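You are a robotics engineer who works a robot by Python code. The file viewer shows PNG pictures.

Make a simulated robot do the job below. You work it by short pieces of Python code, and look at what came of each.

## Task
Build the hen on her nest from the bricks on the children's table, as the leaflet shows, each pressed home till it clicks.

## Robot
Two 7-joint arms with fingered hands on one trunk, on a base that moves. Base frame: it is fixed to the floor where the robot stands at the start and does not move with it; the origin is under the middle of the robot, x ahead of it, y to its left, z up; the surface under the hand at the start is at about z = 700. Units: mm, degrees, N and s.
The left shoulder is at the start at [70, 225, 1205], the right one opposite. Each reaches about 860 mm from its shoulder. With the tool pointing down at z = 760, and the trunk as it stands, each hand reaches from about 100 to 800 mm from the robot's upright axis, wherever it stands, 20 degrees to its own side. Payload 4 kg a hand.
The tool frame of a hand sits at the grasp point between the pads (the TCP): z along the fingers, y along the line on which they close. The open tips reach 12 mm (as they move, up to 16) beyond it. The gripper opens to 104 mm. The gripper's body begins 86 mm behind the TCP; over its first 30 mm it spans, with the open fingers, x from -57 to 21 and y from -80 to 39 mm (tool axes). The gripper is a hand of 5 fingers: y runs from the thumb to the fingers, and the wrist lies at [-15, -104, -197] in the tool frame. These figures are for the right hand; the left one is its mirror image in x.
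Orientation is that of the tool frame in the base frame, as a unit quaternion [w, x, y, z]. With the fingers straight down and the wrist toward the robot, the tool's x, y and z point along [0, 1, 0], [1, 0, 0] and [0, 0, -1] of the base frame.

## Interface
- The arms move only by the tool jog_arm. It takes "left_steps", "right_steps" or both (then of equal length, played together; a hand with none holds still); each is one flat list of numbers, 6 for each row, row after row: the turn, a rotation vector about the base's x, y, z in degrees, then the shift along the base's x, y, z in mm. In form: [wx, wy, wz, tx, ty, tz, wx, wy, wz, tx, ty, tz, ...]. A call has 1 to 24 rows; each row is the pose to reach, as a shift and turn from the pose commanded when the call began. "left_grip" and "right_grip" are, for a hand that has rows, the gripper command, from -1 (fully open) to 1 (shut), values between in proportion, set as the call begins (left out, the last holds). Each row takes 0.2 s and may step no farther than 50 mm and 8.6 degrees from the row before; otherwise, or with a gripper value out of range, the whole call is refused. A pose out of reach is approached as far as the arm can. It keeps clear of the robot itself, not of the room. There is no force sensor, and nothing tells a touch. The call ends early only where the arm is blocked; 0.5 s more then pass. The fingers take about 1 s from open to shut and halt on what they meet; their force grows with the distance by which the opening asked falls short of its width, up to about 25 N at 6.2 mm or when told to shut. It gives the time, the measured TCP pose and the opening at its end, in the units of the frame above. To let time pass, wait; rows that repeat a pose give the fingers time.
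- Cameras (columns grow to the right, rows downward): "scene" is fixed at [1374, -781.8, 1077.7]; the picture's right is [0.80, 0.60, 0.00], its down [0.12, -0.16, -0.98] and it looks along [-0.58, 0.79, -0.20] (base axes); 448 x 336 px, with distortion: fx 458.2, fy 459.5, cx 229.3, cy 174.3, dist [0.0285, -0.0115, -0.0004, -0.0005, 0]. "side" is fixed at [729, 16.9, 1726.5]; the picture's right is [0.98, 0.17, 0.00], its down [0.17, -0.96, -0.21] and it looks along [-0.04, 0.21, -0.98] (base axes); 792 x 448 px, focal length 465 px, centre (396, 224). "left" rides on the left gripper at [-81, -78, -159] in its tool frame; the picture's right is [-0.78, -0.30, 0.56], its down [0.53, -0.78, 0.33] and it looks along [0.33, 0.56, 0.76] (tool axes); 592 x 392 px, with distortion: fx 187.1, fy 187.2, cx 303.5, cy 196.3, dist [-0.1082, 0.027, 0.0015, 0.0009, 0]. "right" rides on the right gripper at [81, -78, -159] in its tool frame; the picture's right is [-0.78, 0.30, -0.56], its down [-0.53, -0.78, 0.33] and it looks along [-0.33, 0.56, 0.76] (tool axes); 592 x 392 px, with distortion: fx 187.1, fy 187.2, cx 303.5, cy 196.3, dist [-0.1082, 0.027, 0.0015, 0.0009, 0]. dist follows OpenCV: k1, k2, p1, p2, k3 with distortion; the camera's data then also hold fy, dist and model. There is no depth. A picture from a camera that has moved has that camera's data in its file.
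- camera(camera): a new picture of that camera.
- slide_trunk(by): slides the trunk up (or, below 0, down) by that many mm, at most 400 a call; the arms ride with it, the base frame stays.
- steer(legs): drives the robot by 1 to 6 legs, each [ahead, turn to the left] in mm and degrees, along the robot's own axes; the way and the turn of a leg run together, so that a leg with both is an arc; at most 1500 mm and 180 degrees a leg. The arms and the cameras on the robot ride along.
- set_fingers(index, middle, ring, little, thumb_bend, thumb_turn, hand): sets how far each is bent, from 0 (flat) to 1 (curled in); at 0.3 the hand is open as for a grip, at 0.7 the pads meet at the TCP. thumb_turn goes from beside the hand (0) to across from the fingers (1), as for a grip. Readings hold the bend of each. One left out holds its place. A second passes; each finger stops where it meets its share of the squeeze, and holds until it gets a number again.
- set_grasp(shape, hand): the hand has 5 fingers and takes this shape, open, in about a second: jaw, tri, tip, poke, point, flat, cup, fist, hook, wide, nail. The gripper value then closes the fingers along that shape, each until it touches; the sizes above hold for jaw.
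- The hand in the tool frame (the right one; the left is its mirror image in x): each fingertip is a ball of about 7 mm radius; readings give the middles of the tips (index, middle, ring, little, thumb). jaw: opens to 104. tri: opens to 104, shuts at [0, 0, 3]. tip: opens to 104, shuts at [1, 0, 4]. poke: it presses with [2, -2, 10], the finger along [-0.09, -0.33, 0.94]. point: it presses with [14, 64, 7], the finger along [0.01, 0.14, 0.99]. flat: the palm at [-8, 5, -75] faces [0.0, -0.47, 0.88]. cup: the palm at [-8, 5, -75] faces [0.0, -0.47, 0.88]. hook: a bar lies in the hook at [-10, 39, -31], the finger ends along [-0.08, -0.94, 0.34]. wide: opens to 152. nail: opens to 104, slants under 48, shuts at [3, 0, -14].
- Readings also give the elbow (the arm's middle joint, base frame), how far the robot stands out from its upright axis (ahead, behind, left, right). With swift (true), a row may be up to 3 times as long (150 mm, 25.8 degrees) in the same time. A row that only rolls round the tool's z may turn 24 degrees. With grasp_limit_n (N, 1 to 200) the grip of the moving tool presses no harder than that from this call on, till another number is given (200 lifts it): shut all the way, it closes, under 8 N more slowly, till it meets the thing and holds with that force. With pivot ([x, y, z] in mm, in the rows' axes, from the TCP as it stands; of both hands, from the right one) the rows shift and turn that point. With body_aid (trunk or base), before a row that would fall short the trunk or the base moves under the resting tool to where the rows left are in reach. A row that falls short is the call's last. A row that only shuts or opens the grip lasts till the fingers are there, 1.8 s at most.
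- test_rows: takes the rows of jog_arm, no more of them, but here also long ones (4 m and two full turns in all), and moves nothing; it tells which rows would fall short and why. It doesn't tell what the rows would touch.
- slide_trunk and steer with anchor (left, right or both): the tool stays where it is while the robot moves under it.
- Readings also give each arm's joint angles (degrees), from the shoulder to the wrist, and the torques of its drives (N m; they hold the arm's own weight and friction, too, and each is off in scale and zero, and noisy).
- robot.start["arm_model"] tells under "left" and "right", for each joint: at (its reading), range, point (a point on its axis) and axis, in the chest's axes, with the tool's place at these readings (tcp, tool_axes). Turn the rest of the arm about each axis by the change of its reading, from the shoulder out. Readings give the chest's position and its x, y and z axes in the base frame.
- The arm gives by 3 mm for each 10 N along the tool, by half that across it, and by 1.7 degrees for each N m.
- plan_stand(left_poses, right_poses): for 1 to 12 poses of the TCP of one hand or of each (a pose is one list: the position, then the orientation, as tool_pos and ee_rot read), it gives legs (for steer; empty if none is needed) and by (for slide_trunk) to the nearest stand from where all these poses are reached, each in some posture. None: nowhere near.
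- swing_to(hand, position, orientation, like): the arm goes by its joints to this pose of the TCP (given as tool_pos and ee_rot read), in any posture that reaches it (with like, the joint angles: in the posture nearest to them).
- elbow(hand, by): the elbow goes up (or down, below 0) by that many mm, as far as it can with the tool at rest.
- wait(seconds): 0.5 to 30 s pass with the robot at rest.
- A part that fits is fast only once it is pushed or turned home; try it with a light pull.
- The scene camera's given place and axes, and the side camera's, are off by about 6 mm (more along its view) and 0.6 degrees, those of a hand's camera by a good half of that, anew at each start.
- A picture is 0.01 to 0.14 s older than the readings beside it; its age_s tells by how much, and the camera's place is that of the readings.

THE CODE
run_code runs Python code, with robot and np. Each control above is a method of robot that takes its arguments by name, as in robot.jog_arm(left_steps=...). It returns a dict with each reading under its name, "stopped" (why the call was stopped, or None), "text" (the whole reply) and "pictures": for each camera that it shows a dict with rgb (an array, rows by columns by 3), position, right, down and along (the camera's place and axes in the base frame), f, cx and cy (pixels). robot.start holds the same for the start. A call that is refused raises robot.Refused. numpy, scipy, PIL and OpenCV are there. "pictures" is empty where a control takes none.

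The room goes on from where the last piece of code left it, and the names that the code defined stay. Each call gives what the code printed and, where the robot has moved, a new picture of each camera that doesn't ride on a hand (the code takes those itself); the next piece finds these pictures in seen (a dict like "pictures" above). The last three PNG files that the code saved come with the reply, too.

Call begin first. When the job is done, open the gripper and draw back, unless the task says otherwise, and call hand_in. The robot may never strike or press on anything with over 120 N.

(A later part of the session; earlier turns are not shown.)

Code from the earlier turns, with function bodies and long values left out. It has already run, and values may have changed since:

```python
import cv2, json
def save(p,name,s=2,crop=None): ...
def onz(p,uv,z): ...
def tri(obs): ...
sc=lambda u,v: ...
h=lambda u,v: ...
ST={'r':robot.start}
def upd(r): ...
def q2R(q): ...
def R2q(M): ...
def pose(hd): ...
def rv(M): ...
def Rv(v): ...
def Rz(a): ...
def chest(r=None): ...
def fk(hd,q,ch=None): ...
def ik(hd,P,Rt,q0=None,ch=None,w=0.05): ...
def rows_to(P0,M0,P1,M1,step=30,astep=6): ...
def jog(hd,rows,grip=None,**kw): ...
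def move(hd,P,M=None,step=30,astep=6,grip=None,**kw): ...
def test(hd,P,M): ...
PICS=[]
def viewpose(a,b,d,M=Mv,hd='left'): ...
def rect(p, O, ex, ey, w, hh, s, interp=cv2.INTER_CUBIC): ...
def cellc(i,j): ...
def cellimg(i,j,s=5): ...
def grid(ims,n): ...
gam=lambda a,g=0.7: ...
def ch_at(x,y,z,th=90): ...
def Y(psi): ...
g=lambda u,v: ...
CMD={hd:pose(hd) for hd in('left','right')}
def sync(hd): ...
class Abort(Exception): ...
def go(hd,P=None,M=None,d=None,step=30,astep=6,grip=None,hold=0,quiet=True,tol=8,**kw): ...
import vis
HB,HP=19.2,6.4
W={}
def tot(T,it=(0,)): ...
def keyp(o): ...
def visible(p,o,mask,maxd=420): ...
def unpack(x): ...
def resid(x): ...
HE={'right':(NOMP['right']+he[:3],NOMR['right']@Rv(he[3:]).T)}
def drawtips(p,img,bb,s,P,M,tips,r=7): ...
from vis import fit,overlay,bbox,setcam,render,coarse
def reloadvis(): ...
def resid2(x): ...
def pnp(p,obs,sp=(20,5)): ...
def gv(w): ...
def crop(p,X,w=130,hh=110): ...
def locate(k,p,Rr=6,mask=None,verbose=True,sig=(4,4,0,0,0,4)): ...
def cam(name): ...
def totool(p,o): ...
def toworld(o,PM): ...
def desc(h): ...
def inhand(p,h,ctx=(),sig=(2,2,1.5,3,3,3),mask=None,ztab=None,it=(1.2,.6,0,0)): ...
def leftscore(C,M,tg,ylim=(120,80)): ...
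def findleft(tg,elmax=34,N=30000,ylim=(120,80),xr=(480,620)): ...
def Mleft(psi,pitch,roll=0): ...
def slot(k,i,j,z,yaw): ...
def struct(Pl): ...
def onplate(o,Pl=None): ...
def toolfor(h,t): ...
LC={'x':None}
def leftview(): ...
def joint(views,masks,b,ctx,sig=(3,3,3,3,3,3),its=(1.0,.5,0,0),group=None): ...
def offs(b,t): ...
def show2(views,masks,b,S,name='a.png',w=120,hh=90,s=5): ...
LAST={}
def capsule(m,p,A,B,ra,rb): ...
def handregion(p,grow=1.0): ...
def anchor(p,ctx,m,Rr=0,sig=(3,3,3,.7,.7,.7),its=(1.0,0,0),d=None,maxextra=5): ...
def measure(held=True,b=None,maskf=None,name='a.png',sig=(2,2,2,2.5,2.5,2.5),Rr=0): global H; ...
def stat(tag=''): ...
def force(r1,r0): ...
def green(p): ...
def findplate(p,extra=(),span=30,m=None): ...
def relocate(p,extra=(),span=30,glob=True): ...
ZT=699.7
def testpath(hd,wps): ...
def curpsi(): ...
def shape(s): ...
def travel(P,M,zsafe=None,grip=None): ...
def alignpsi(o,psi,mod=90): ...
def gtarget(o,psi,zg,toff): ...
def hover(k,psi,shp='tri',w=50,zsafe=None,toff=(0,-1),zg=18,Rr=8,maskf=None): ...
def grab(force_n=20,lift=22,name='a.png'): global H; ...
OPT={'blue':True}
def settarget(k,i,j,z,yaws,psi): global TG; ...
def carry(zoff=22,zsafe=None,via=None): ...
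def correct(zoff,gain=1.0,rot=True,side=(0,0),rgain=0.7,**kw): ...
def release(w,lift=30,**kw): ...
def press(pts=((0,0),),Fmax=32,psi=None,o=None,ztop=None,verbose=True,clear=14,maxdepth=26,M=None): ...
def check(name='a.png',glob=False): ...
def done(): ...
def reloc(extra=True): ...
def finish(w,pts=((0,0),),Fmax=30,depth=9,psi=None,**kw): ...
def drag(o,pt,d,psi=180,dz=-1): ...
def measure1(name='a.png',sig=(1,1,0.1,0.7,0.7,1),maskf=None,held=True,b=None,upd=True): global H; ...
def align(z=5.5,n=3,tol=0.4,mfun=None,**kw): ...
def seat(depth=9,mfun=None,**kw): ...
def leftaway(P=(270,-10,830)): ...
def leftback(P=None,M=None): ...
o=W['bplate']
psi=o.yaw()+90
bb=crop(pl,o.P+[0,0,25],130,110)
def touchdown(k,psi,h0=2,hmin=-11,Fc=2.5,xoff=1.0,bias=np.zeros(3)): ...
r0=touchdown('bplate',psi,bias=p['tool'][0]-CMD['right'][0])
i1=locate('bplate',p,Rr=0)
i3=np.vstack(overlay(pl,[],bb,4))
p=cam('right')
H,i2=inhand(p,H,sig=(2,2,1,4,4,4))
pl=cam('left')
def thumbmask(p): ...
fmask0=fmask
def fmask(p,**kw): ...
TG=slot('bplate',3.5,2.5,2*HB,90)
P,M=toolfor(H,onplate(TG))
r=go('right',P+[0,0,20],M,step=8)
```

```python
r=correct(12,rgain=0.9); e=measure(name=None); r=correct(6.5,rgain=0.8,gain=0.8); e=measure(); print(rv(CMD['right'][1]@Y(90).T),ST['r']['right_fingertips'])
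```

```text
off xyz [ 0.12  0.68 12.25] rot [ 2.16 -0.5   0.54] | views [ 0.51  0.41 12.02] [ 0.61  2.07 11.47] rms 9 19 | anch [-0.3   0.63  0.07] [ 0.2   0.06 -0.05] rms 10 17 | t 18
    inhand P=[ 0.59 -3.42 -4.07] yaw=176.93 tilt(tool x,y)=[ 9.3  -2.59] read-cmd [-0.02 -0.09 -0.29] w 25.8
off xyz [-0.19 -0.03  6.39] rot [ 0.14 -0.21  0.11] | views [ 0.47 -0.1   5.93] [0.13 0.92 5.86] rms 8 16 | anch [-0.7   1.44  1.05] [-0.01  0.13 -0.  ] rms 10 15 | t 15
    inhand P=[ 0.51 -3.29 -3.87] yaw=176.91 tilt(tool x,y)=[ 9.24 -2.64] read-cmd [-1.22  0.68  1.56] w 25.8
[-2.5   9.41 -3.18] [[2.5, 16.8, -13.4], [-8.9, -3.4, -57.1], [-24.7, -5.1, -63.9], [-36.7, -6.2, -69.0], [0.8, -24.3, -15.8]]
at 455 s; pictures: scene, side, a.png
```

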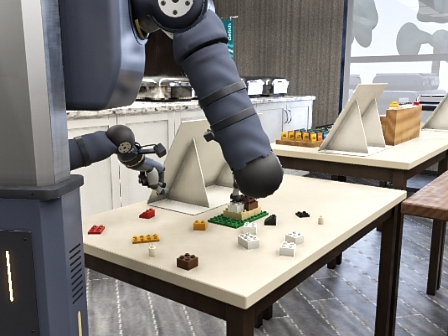

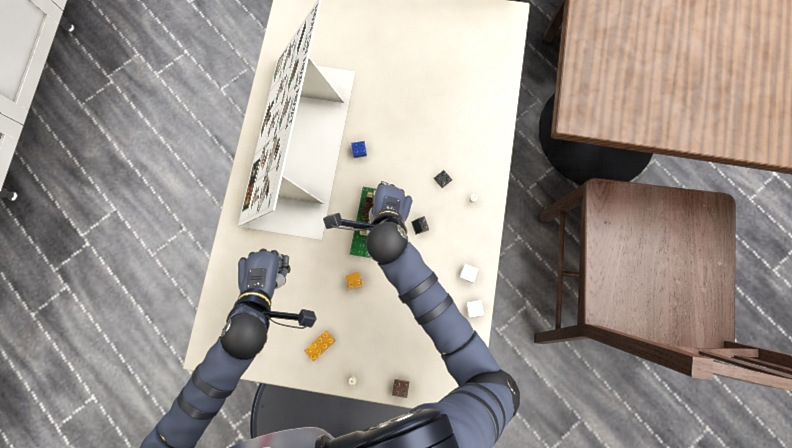

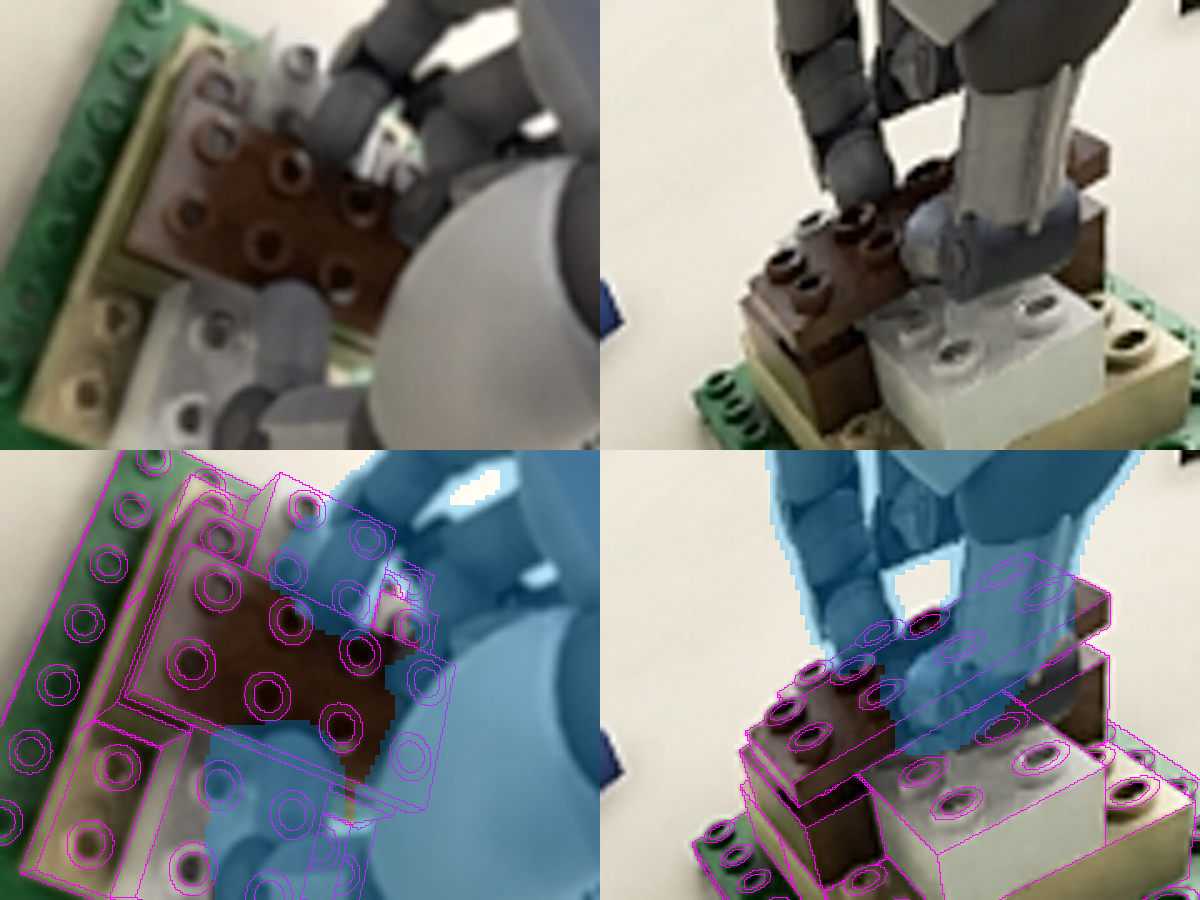

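```python
r0=ST['r']; r=go('right',d=[0,0,-3],step=1); print(force(r,r0)); e=measure(name='b.png')
r=go('right',d=[0,0,-3.5],step=1); print(force(r,r0)); e=measure()
```

```text
[-0.98 -1.26  2.31]
off xyz [-0.2   0.42  3.98] rot [ 0.35  1.25 -0.07] | views [0.23 0.62 3.16] [-0.23  0.57  3.94] rms 8 14 | anch [0.18 0.22 0.22] [ 0.05 -0.04 -0.06] rms 10 15 | t 16
    inhand P=[ 0.28 -3.23 -3.71] yaw=177.19 tilt(tool x,y)=[ 7.71 -2.8 ] read-cmd [-0.32 -0.82  0.96] w 25.5
[-0.35 -1.18  6.6 ]
off xyz [-0.37  0.28  3.97] rot [-0.24  1.13 -0.01] | views [0.51 0.52 2.75] [-0.18  0.95  3.62] rms 8 15 | anch [-0.27 -0.29  0.62] [-0.09  0.46 -0.32] rms 9 16 | t 20
    inhand P=[ 0.51 -3.26 -4.46] yaw=177.20 tilt(tool x,y)=[ 7.72 -1.99] read-cmd [-0.92 -0.82  3.96] w 25.7
at 457 s; pictures: scene, side, b.png, a.png
```

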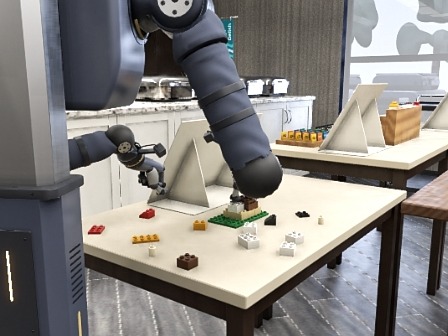

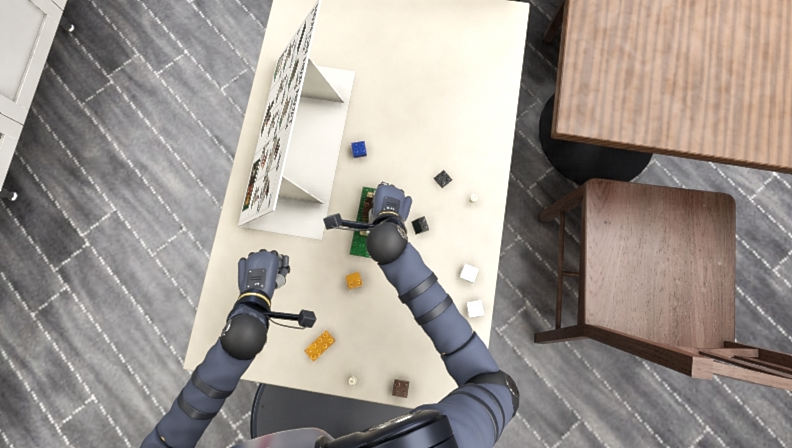

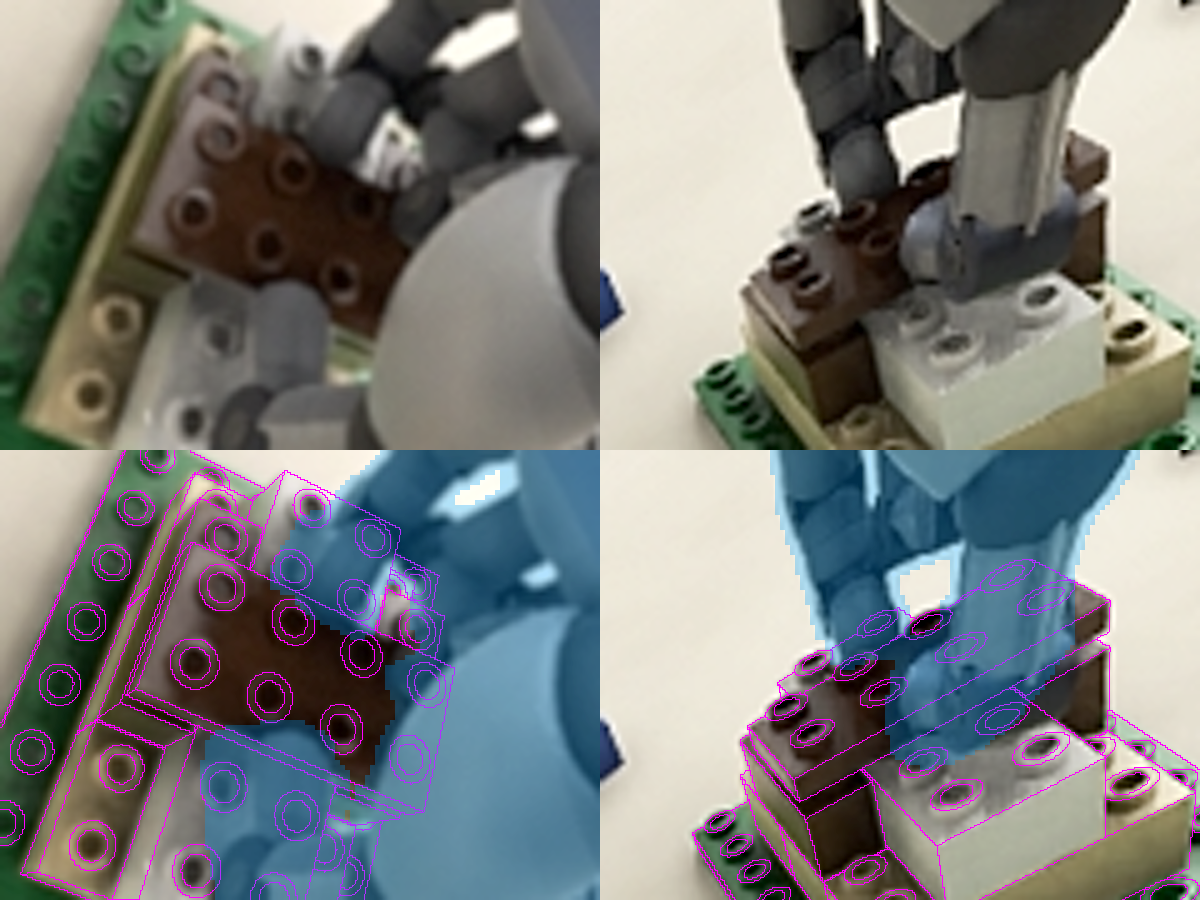

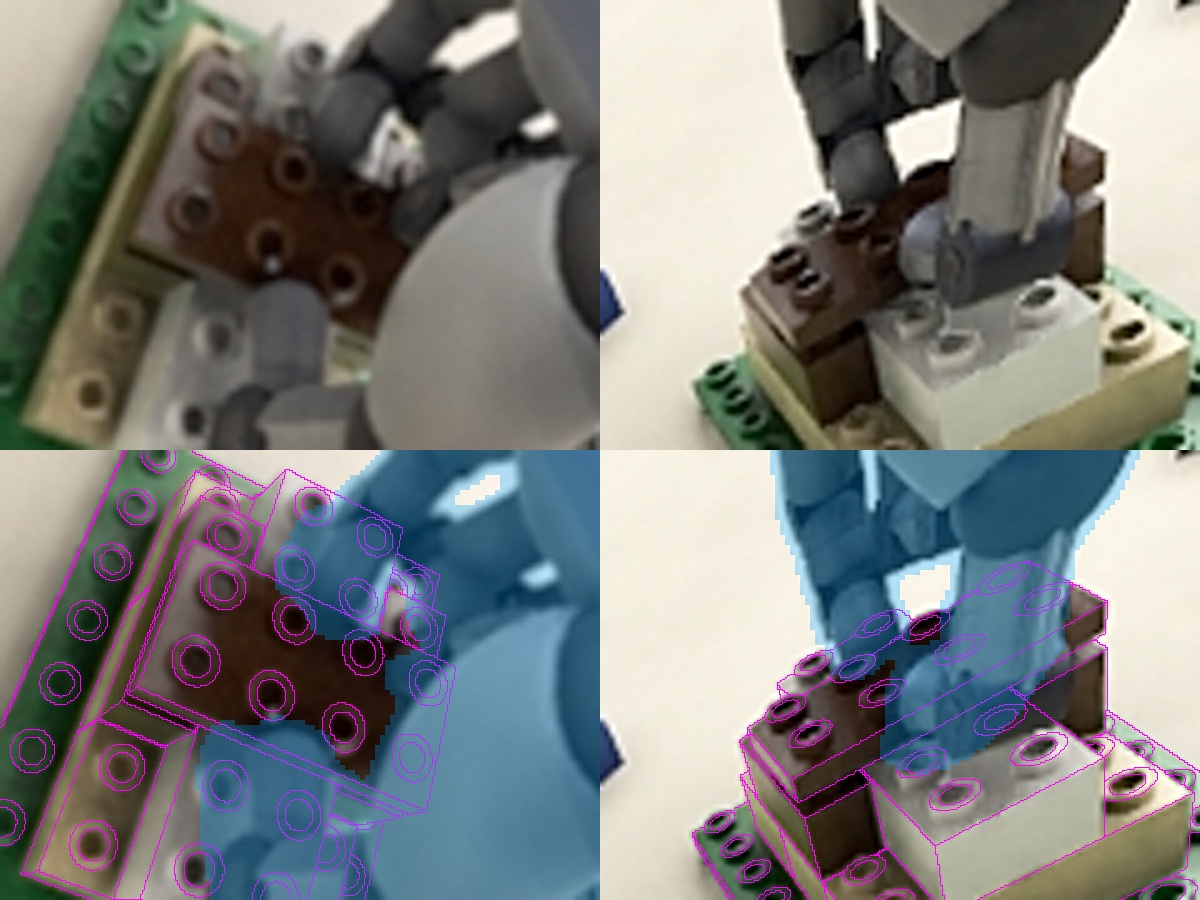

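```python
r=go('right',d=[0,0,3.2],step=1); print(force(r,r0))
r=go('right',grip=gv(37),hold=3); print(r['right_width'],np.array(r['right_fingertips'])[[0,4]])
r=go('right',d=[0,0,8],step=2); r=go('right',d=[0,0,30],step=8); r=go('right',[*CMD['right'][0][:2],795],Y(150))
e=measure(held=False,b=LAST['b'])
```

```text
[-2.03  0.03  1.49]
34.9 [[  2.1  24.9 -13.8]
 [  2.3 -27.2 -14.1]]
off xyz [-0.11  0.22  3.64] rot [0.25 0.39 0.15] | views [-0.2   0.36  3.33] [-0.06  0.34  3.6 ] rms 8 22 | anch [-1.13  0.46  0.31] [ 0.06 -0.17  0.24] rms 10 17 | t 15
at 465 s; pictures: scene, side, a.png
```

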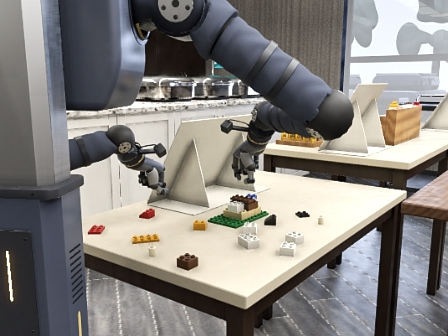

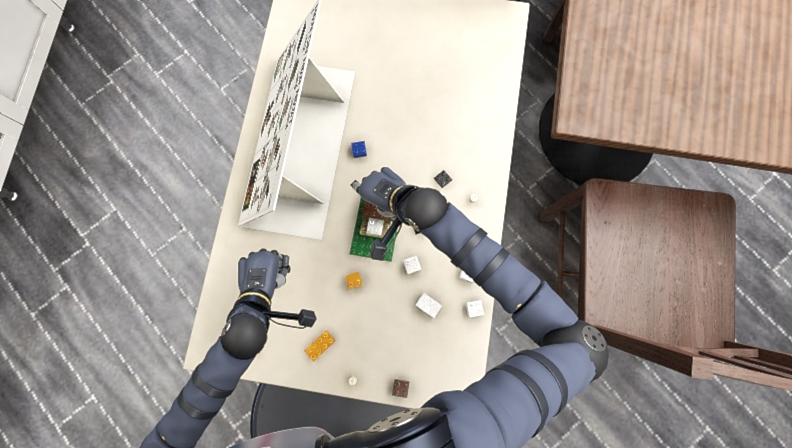

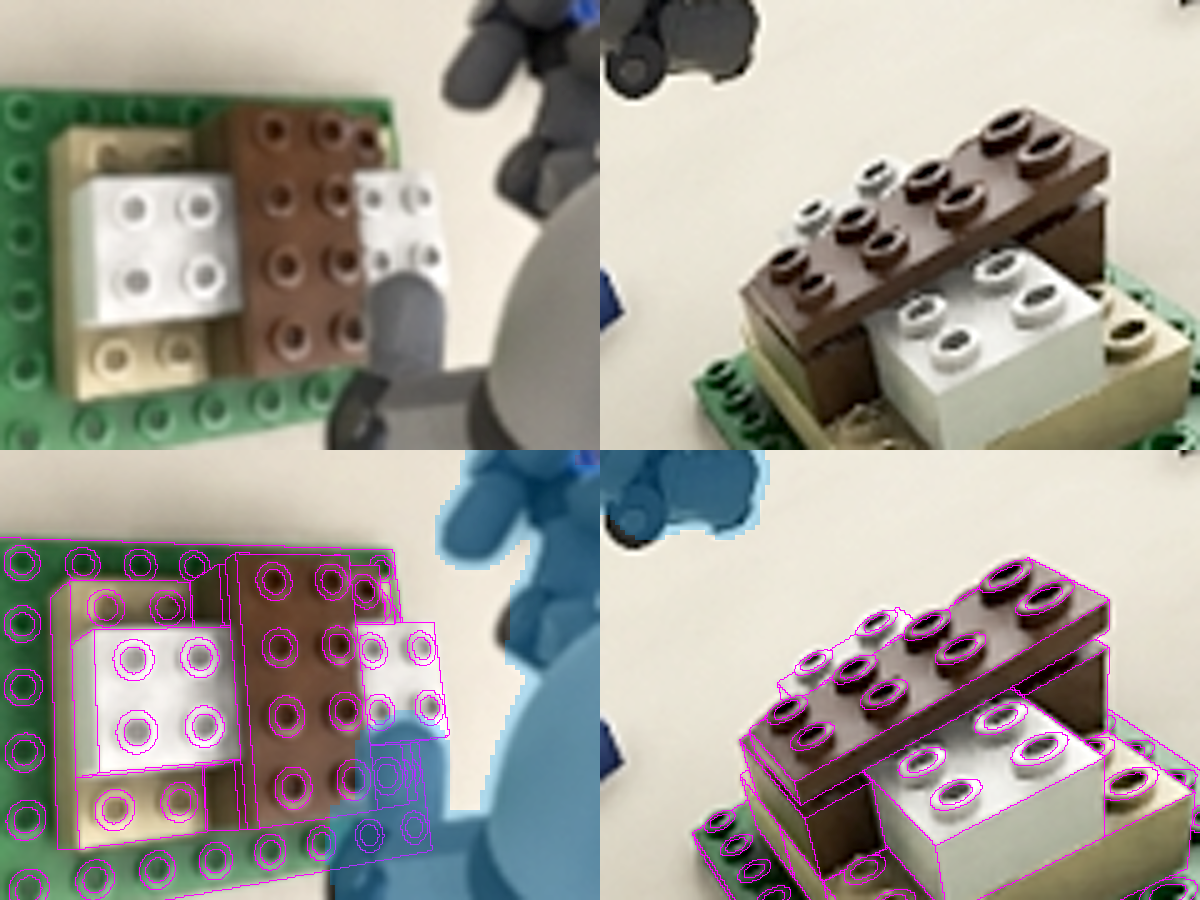

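```python
press([(8,8)],Fmax=16,ztop=HP+3+3.5,psi=170); reloc(); e=measure(held=False,b=LAST['b'].at(P=onplate(TG).P+[0,0,2],R=onplate(TG).R))
```

```text
press (8, 8) free tip [ 2.4 -1.7  2.5] | dz -4 tip [ 1.2 -1.1  2. ] F 8 ; dz -8 tip [-1.4  0.7 -1.5] F 11 ; dz -11 tip [-2.   1.3 -1.4] F 13 ; dz -13 tip [-0.8  0.6 -2.1] F 17 | after [1.5, -0.4, 2.9]
plate plate P=[641.6  215.45 698.78] yaw=-89.95 tilt=[0. 0.] moved [-2.6   1.05 -0.21] coarse err [-0.62  0.02 -0.21  0.    0.    0.86] rms 9.5
off xyz [0.02 0.11 2.23] rot [-6.55  0.47 -0.  ] | views [0.02 0.1  2.  ] [-0.03  0.42  2.19] rms 7 19 | anch [-0.05  0.05 -0.48] [ 0.6  -5.18 -0.18] rms 9 18 | t 22
at 478 s; pictures: scene, side, a.png
```

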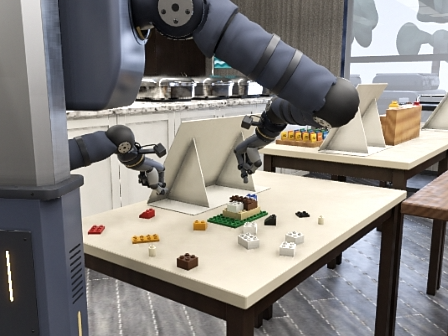

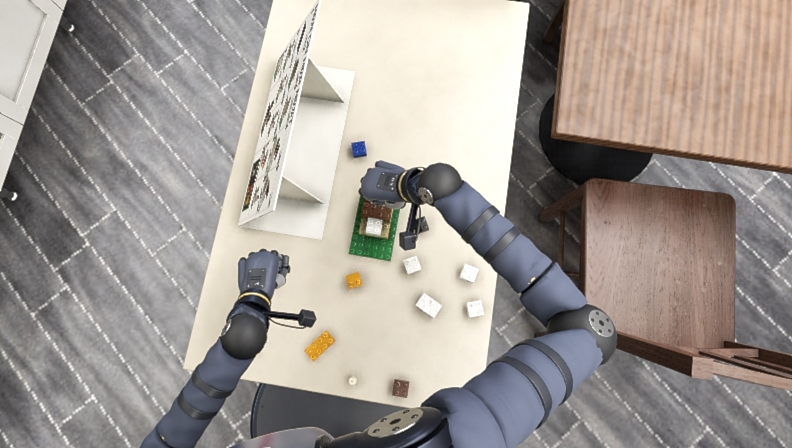

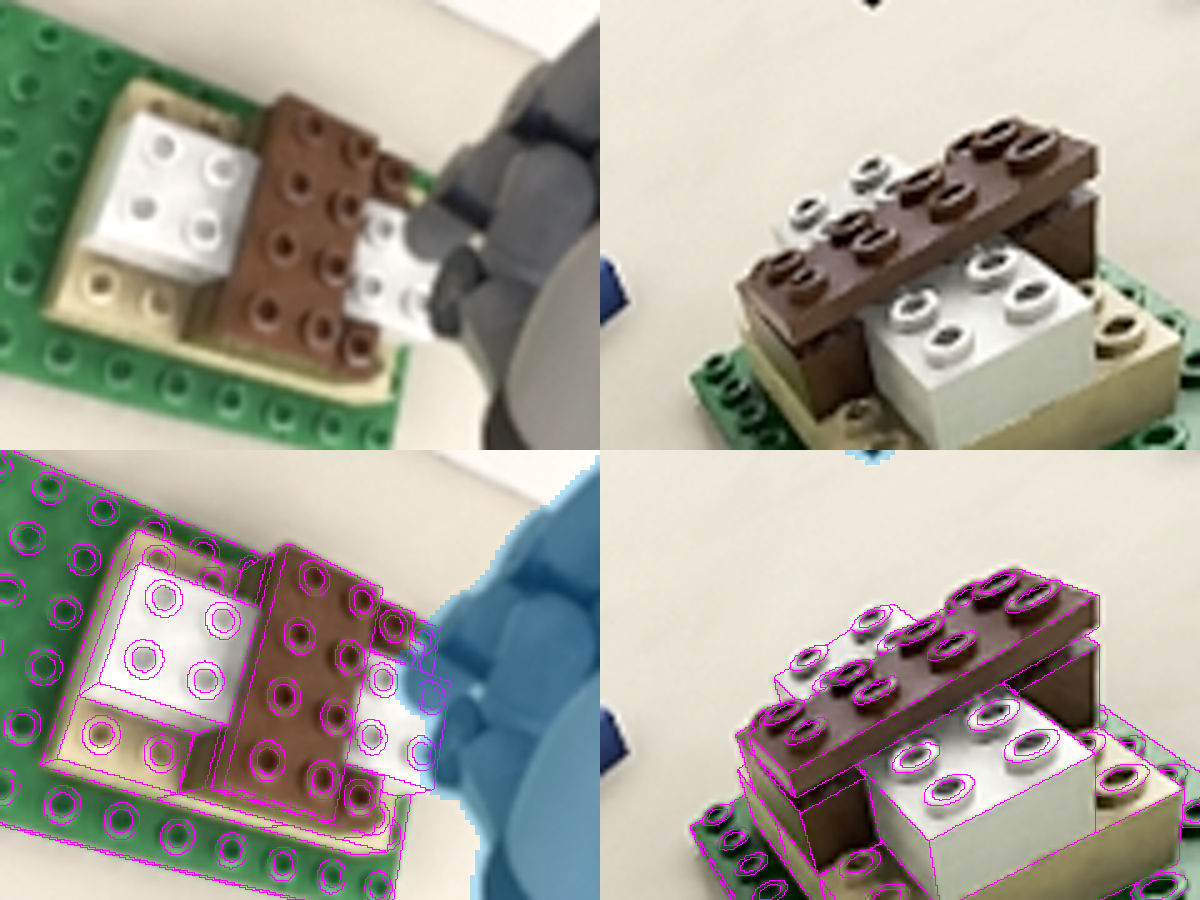

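```python
press([(0,0)],Fmax=34,ztop=HP+1.5,psi=170,maxdepth=28); reloc(); e=measure(held=False,b=onplate(TG).at(P=onplate(TG).P+[0,0,1]))
```

```text
press (0, 0) free tip [ 1.5 -0.4  2.9] | dz -4 tip [-0.8 -1.6  2.9] F 9 ; dz -11 tip [ 0.5 -1.2  0.9] F 16 ; dz -18 tip [ 0.3 -0.5  0.6] F 27 ; dz -22 tip [ 0.6 -2.6  2.4] F 35 | after [1.5, 1.4, 3.3]
plate plate P=[637.92 216.67 698.69] yaw=-91.01 tilt=[0. 0.] moved [-3.68  1.23 -0.08] coarse err [-0.68  1.12 -0.08  0.    0.    0.95] rms 8.1
off xyz [-0.04  0.04 -0.08] rot [-0.34  0.08 -0.31] | views [ 0.11 -0.14 -0.04] [-0.21  0.09  0.05] rms 8 24 | anch [-0.04  0.02 -0.16] [ 0.81 -5.26 -0.17] rms 8 21 | t 21
at 490 s; pictures: scene, side, a.png
```

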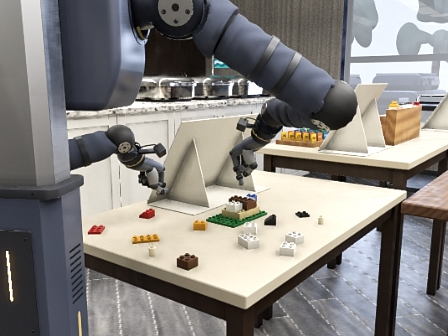

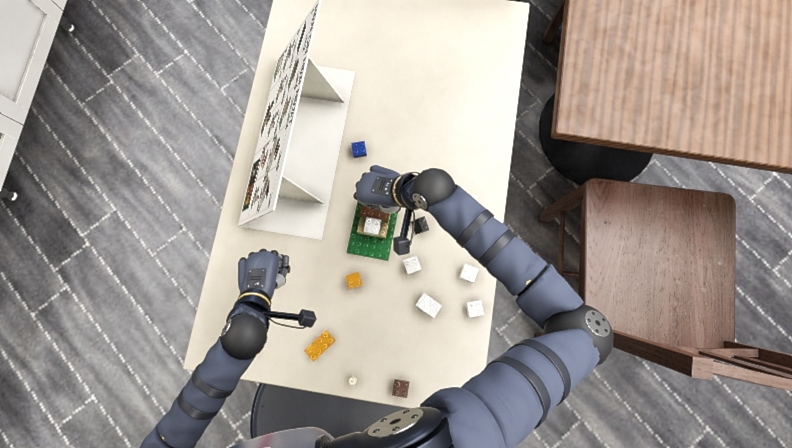

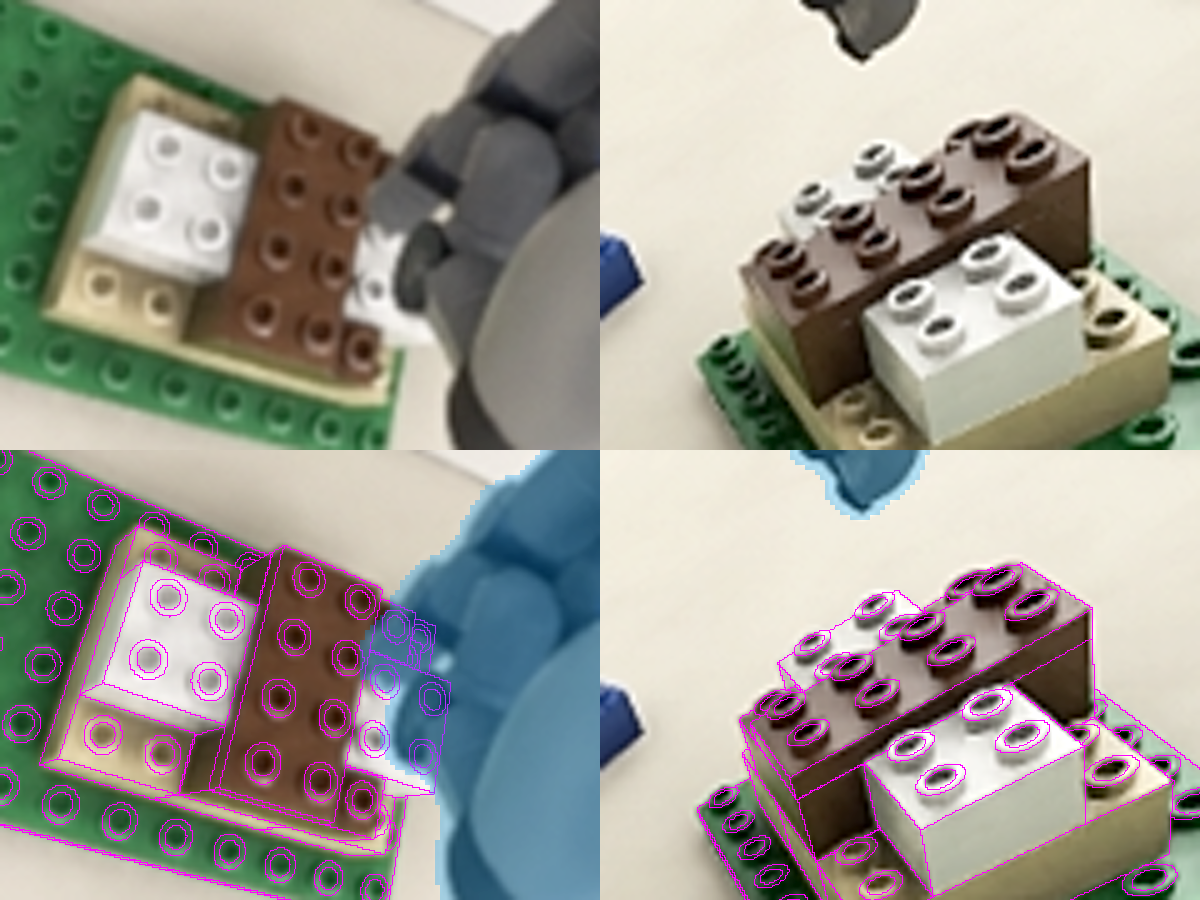

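```python
done(); OPT['blue']=False; OPT['thumb']=False
tg=np.array([[640+x,y,z] for x in(-35,35) for y in(185,295) for z in(715,805)],float)
for P_,a in [((462,75,765),(102,16)),((462,80,775),(100,20)),((470,85,785),(98,24)),((470,85,795),(98,28))]:
    M_=Mleft(*a); C=np.array(P_)+M_@HE['left'][0]; q=setcam(pl,C,HE['left'][1]@M_.T); uv=vis.proj(q,tg); print(P_,a,C,uv.min(0),uv.max(0),leftscore(C,M_,tg,(135,95)))
print(testpath('right',[([740,130,800],Y(200)),(W['w23'].P+[0,0,90],Y(244.7)),(W['w23'].P+[0,0,18],Y(244.7))]))
travel([740,130,805],Y(200),805); hover('w23',244.7,w=50,toff=(-6,-1)); grab(name='b.png')
```

```text
['tanA', 'tanB', 'tanC', 'w22a', 'w24', 'b13a', 'b13b', 'bplate']
(462, 75, 765) (102, 16) [562.3  -34.41 893.45] [370.05   9.3 ] [479.3  130.18] None
(462, 80, 775) (100, 20) [559.92 -41.36 894.22] [371.55  31.62] [478.13 141.52] (np.float64(0.8069624621852699), np.float64(24.646031919142317), array([462.,  80., 775.]), np.float64(-105.88715948689268))
(470, 85, 785) (98, 24) [564.74 -47.61 894.4 ] [369.24  54.49] [471.5  155.77] (np.float64(0.7540027238991149), np.float64(24.32719895574342), array([470.,  85., 785.]), np.float64(-104.66465952438678))
(470, 85, 795) (98, 28) [565.75 -54.82 894.06] [375.83  68.25] [477.18 165.51] (np.float64(0.7344103294156928), np.float64(23.794633899578244), array([470.,  85., 795.]), np.float64(-104.1360098553071))
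['every row is in reach']
locate w23 P=[789.27  56.25 699.7 ] yaw=-24.94 tilt=[0. 0.] moved [-0.54  0.96  0.  ] 0.4 rms 6.8
locate w23 P=[789.28  55.45 699.7 ] yaw=-25.08 tilt=[0. 0.] moved [ 0.01 -0.8   0.  ] -0.14 rms 6.5
inhand P=[-5.58 -1.19 39.64] yaw=0.05 tilt(tool x,y)=[-0.06  0.1 ] [-20.3, 70.3, -18.4, 110.3, 94.3, -72.0, -112.0]
locate w23 P=[789.43  55.53 699.7 ] yaw=-25.10 tilt=[0. 0.] moved [0.15 0.08 0.  ] -0.02 rms 11.6
before inhand P=[-6.03 -0.74 18.5 ] yaw=0.03 tilt(tool x,y)=[-0.06  0.1 ]
w 23.9 [10.1 17.8  3.9] [-9.7 18.2  5.1] [  0.1 -23.1   2.9]
inhand P=[-6.27 -2.21 17.72] yaw=-0.55 tilt(tool x,y)=[-0.38  0.28] rms 12.6 sd [0.35 0.22 0.44 0.71 0.57 0.42]
at 501 s; pictures: scene, side, a.png, b.png
```

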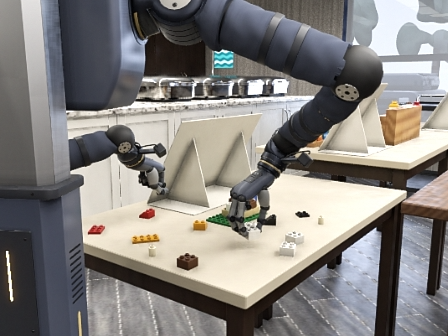

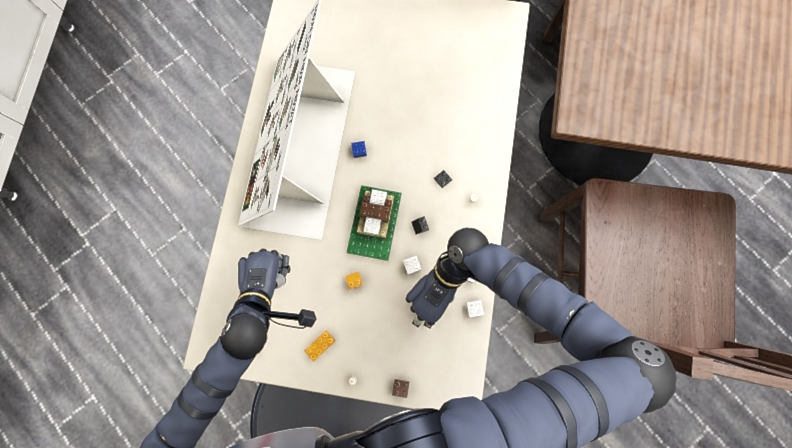

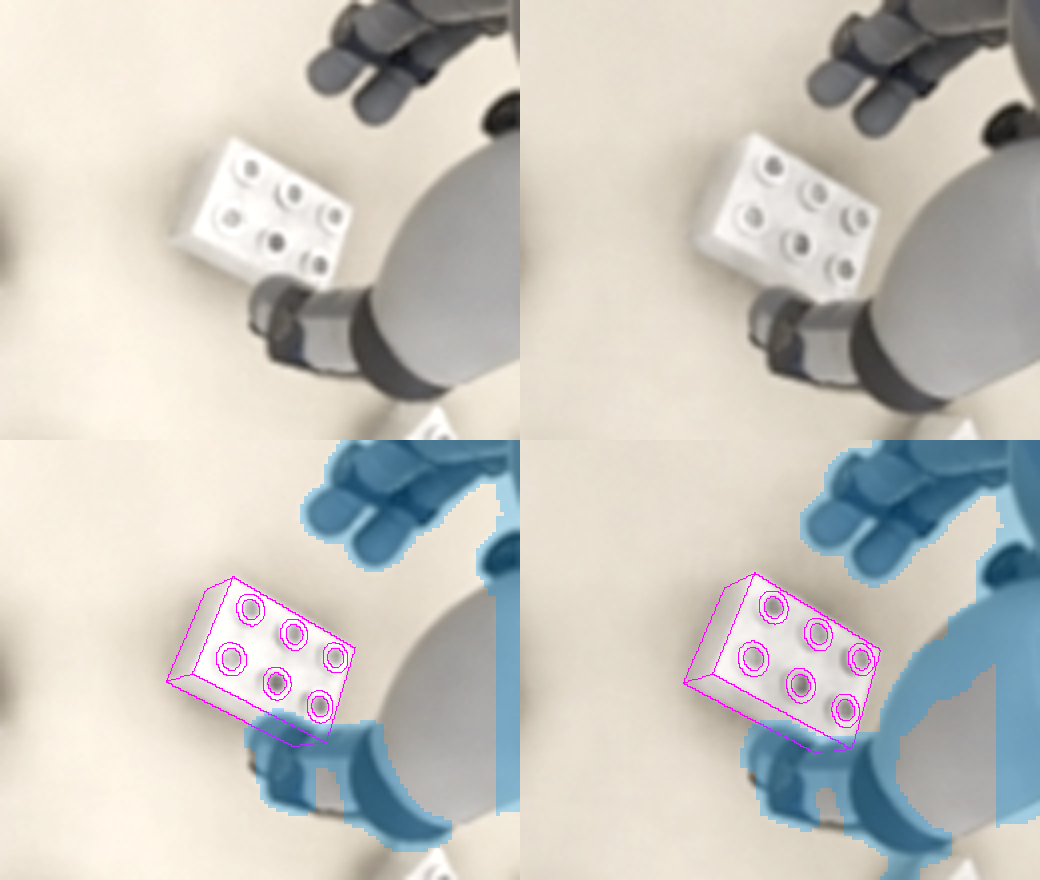

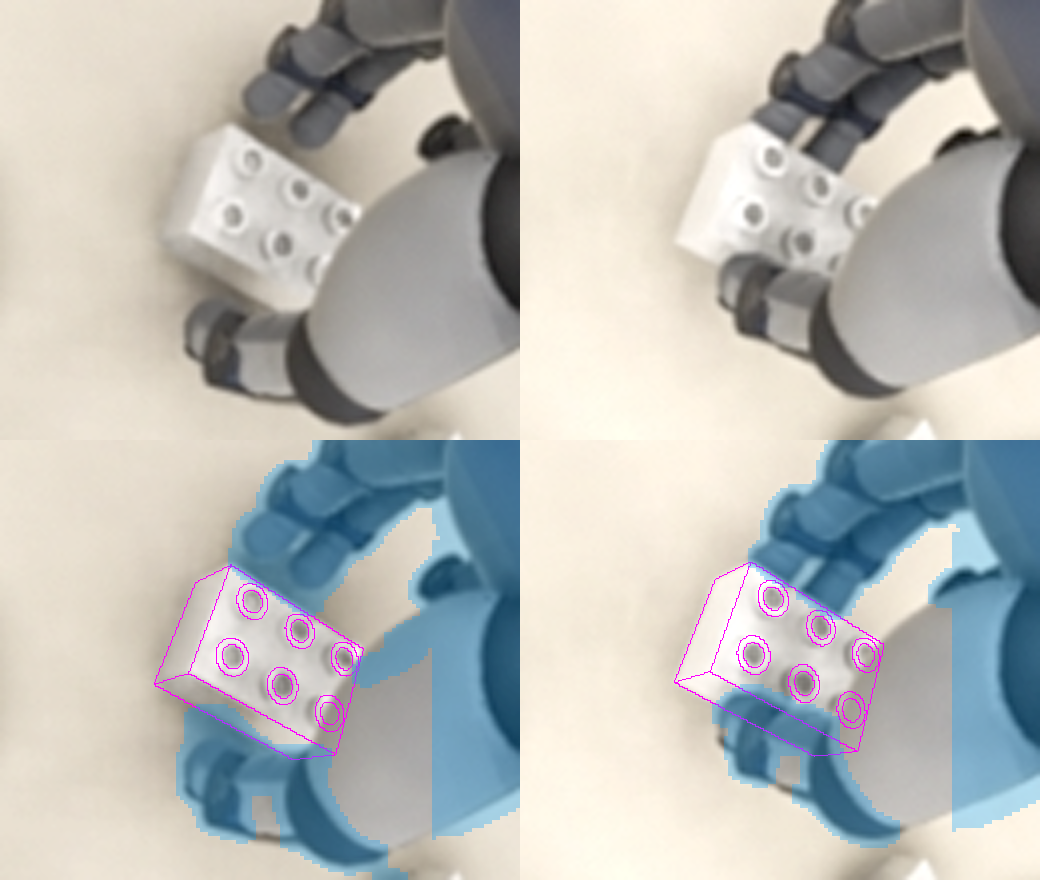

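```python
p=PICS[-1]; bb=crop(p,toworld(H,p['tool']).P+[0,0,10])
poly=np.array([(828,300),(838,255),(865,215),(905,182),(960,160),(1040,150),(1040,380),(890,398),(845,365),(770,345),(735,325),(718,300),(722,268),(745,253),(775,258),(800,268),(835,268)],float)
poly=(poly-[520,0])/4+bb[:2]; TRI32=np.zeros((392,592),np.uint8); cv2.fillPoly(TRI32,[np.round(np.vstack([poly[1:],poly[:1]*0+poly[-1]])).astype(np.int32)],1); TRI32=cv2.dilate(TRI32,np.ones((3,3)))>0
def fmask(p,**kw):
    m=fmask0(p,**kw)
    if p['name']=='right':
        st=p['st']
        if OPT['thumb']: m=m|thumbmask(p)
        if st['right_shape']=='tri' and 20<st['right_width']<30: m=m|TRI32
    return m
ML=Mleft(99,21); PLf=np.array([468,85,797.]); r=go('left',PLf,ML); LC['x']=None
settarget('w23',1,2.5,2*HB,[0,180],180); carry(zoff=15,via=((740,150),205),zsafe=810); e=measure(Rr=4,name='b.png')
assert np.abs(e[:2]).max()<4
r=correct(14,side=(0,2)); r=go('right',d=[0,0,-7],step=4); e=measure(name=None)
print(align())
```

```text
target w23 P=[-56.    0.   44.8] yaw=0.00 tilt=[0. 0.] (np.float64(1.5542219551351169), 0)
[14.7, 52.8, -25.8, 92.0, 81.8, -58.2, -50.8] [956.1, 55.5, 1012.7]
off xyz [-0.44  0.23 13.61] rot [0.63 0.7  0.39] | views [-0.15 -0.36 14.69] [-0.21  0.52 13.43] rms 12 20 | anch [-0.97  0.17 -0.61] [ 0.44 -4.98 -0.42] rms 8 15 | t 22
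    inhand P=[-7.51 -1.5  19.24] yaw=-1.14 tilt(tool x,y)=[-0.2  -0.02] read-cmd [-0.86 -1.16 -0.92] w 23.6
off xyz [0.01 2.93 7.09] rot [ 0.62  0.61 -0.08] | views [0.25 2.56 7.9 ] [0.09 2.97 7.05] rms 11 17 | anch [-0.56 -0.72  0.03] [-0.04 -0.02  0.05] rms 8 15 | t 14
    inhand P=[-7.57 -1.55 19.06] yaw=-0.68 tilt(tool x,y)=[ 0.26 -0.29] read-cmd [-0.6  -0.69 -0.06] w 23.4
off xyz [0.61 1.01 5.13] rot [ 0.7  -0.85 -0.6 ] | views [0.84 0.62 5.87] [0.83 1.04 4.93] rms 12 15 | anch [ 0.35 -0.11  0.37] [-0.02 -0.03  0.02] rms 8 16 | t 16
    inhand P=[-7.89 -1.86 18.91] yaw=-0.12 tilt(tool x,y)=[0.87 0.33] read-cmd [ 1.25  0.4  -0.11] w 23.3
off xyz [-0.47  0.17  6.11] rot [-0.2   0.62  0.01] | views [ 0.04 -0.43  7.42] [0.07 0.64 5.59] rms 12 17 | anch [-0.42 -0.36 -0.64] [ 0.   -0.43  0.05] rms 8 14 | t 13
    inhand P=[-7.75 -1.53 19.3 ] yaw=-0.15 tilt(tool x,y)=[ 0.47 -0.33] read-cmd [-0.12  0.96 -0.58] w 23.3
off xyz [-0.55 -0.04  5.59] rot [ 0.55 -0.06 -0.01] | views [-0.44 -0.26  6.32] [-0.1   0.18  5.27] rms 12 14 | anch [-0.1  -1.33 -0.39] [-0.01 -0.15  0.03] rms 8 14 | t 18
    inhand P=[-7.88 -1.53 19.18] yaw=-0.33 tilt(tool x,y)=[ 0.86 -0.13] read-cmd [-0.55 -1.06 -0.04] w 23.3
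False
at 510 s; pictures: scene, side, b.png, a.png
```

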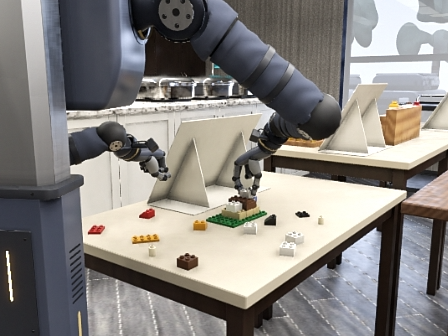

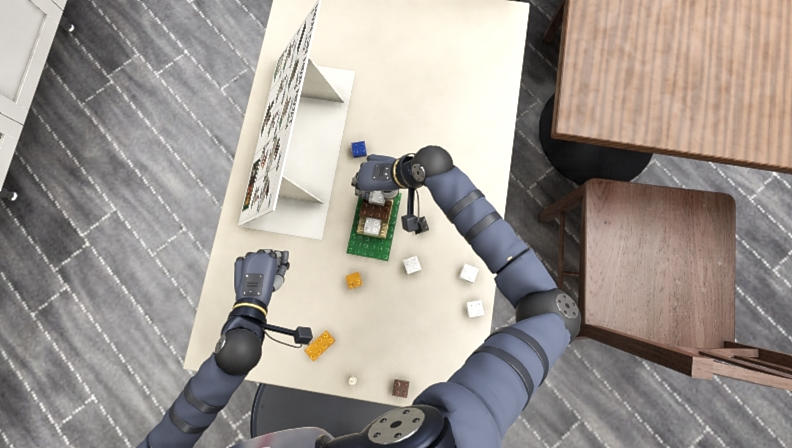

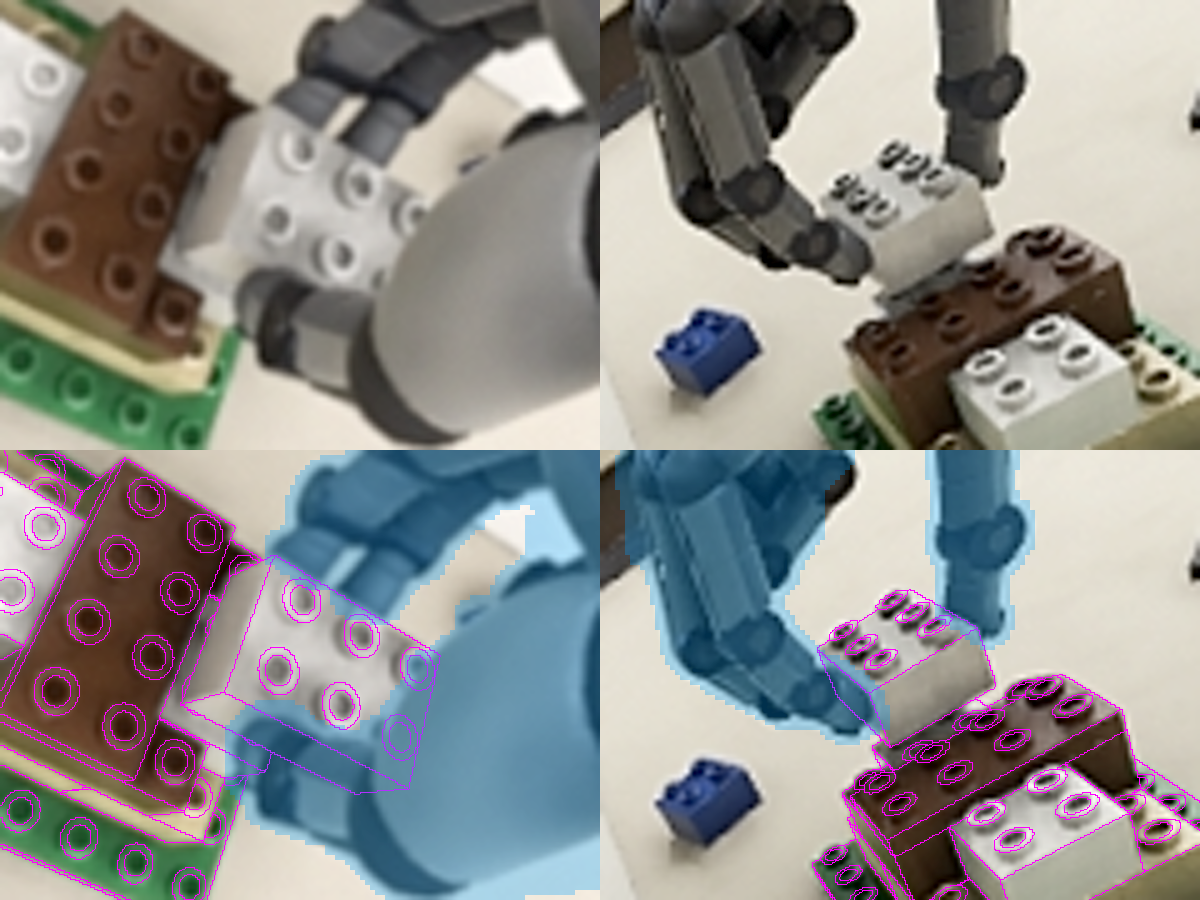

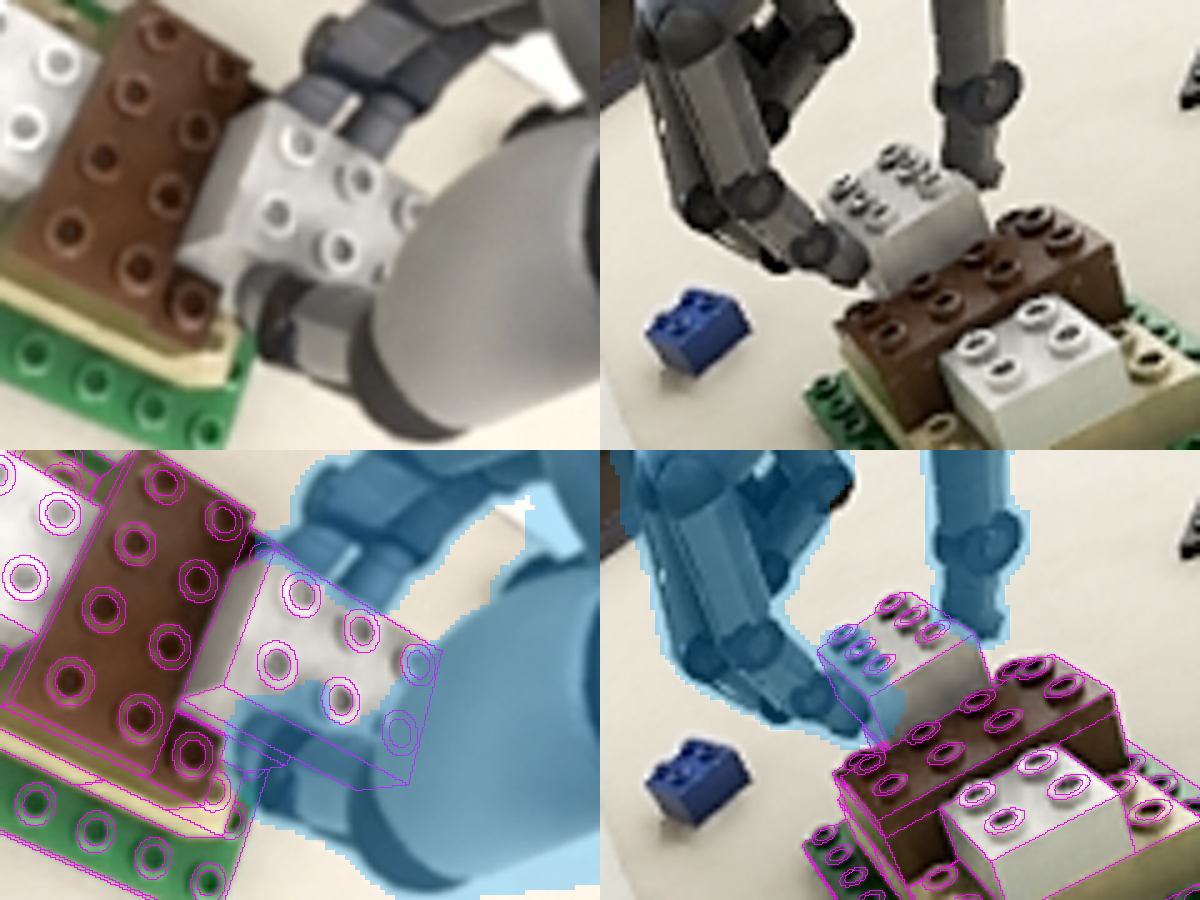

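```python
r=go('right',d=[0.7,0,-0.5]); e=measure(name=None)
assert np.abs(e[:2]).max()<0.7
e=finish(44,pts=((8,0),),Fmax=25,depth=8)
```

```text
off xyz [ 0.55 -0.05  5.72] rot [ 0.33  0.65 -0.14] | views [ 0.95 -0.54  6.6 ] [0.88 0.15 5.46] rms 11 15 | anch [-0.02 -1.84 -0.09] [ 0.04 -0.44 -0.04] rms 8 14 | t 17
    inhand P=[-7.61 -1.36 18.86] yaw=-0.24 tilt(tool x,y)=[ 0.66 -0.86] read-cmd [ 0.45 -1.66  0.66] w 23.3
seat F [ 2.18 -0.07 11.82] err [ 0.65 -1.26  7.49]
off xyz [-0.42  0.26  0.14] rot [0.25 0.65 0.15] | views [ 0.01 -0.38  1.38] [-0.08  0.41 -0.11] rms 11 19 | anch [-0.36 -1.42  0.38] [ 0.6   0.4  -0.05] rms 8 15 | t 18
    inhand P=[-7.23 -1.96 18.26] yaw=-0.53 tilt(tool x,y)=[ 0.55 -0.84] read-cmd [-1.65 -0.16  2.7 ] w 23.4
off xyz [-0.41  0.41  0.09] rot [ 0.69  0.63 -0.17] | views [-0.48  0.07  0.77] [-0.16  0.24  0.1 ] rms 8 16 | anch [ 0.23 -1.35  0.94] [-0.01 -0.23  0.04] rms 7 15 | t 14
press (8, 0) free tip [2.2 0.9 3. ] | dz -4 tip [ 0.9 -1.1  0.1] F 3 ; dz -11 tip [-0.2  0.9  0.8] F 15 ; dz -16 tip [-0.4 -0.7  1.2] F 25 | after [2.6, -0.2, 3.0]
plate plate P=[633.43 216.42 698.81] yaw=-89.90 tilt=[0. 0.] moved [-4.48 -0.25  0.12] coarse err [-0.48  1.75  0.12  0.    0.    0.11] rms 8.1
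off xyz [-0.25  0.39  0.22] rot [ 0.79  0.43 -0.08] | views [ 0.25 -0.02  1.63] [-0.13  0.57  0.1 ] rms 8 15 | anch [-0.15  0.1  -0.65] [-0.24 -4.54 -0.11] rms 8 14 | t 16
at 531 s; pictures: scene, side, a.png
```

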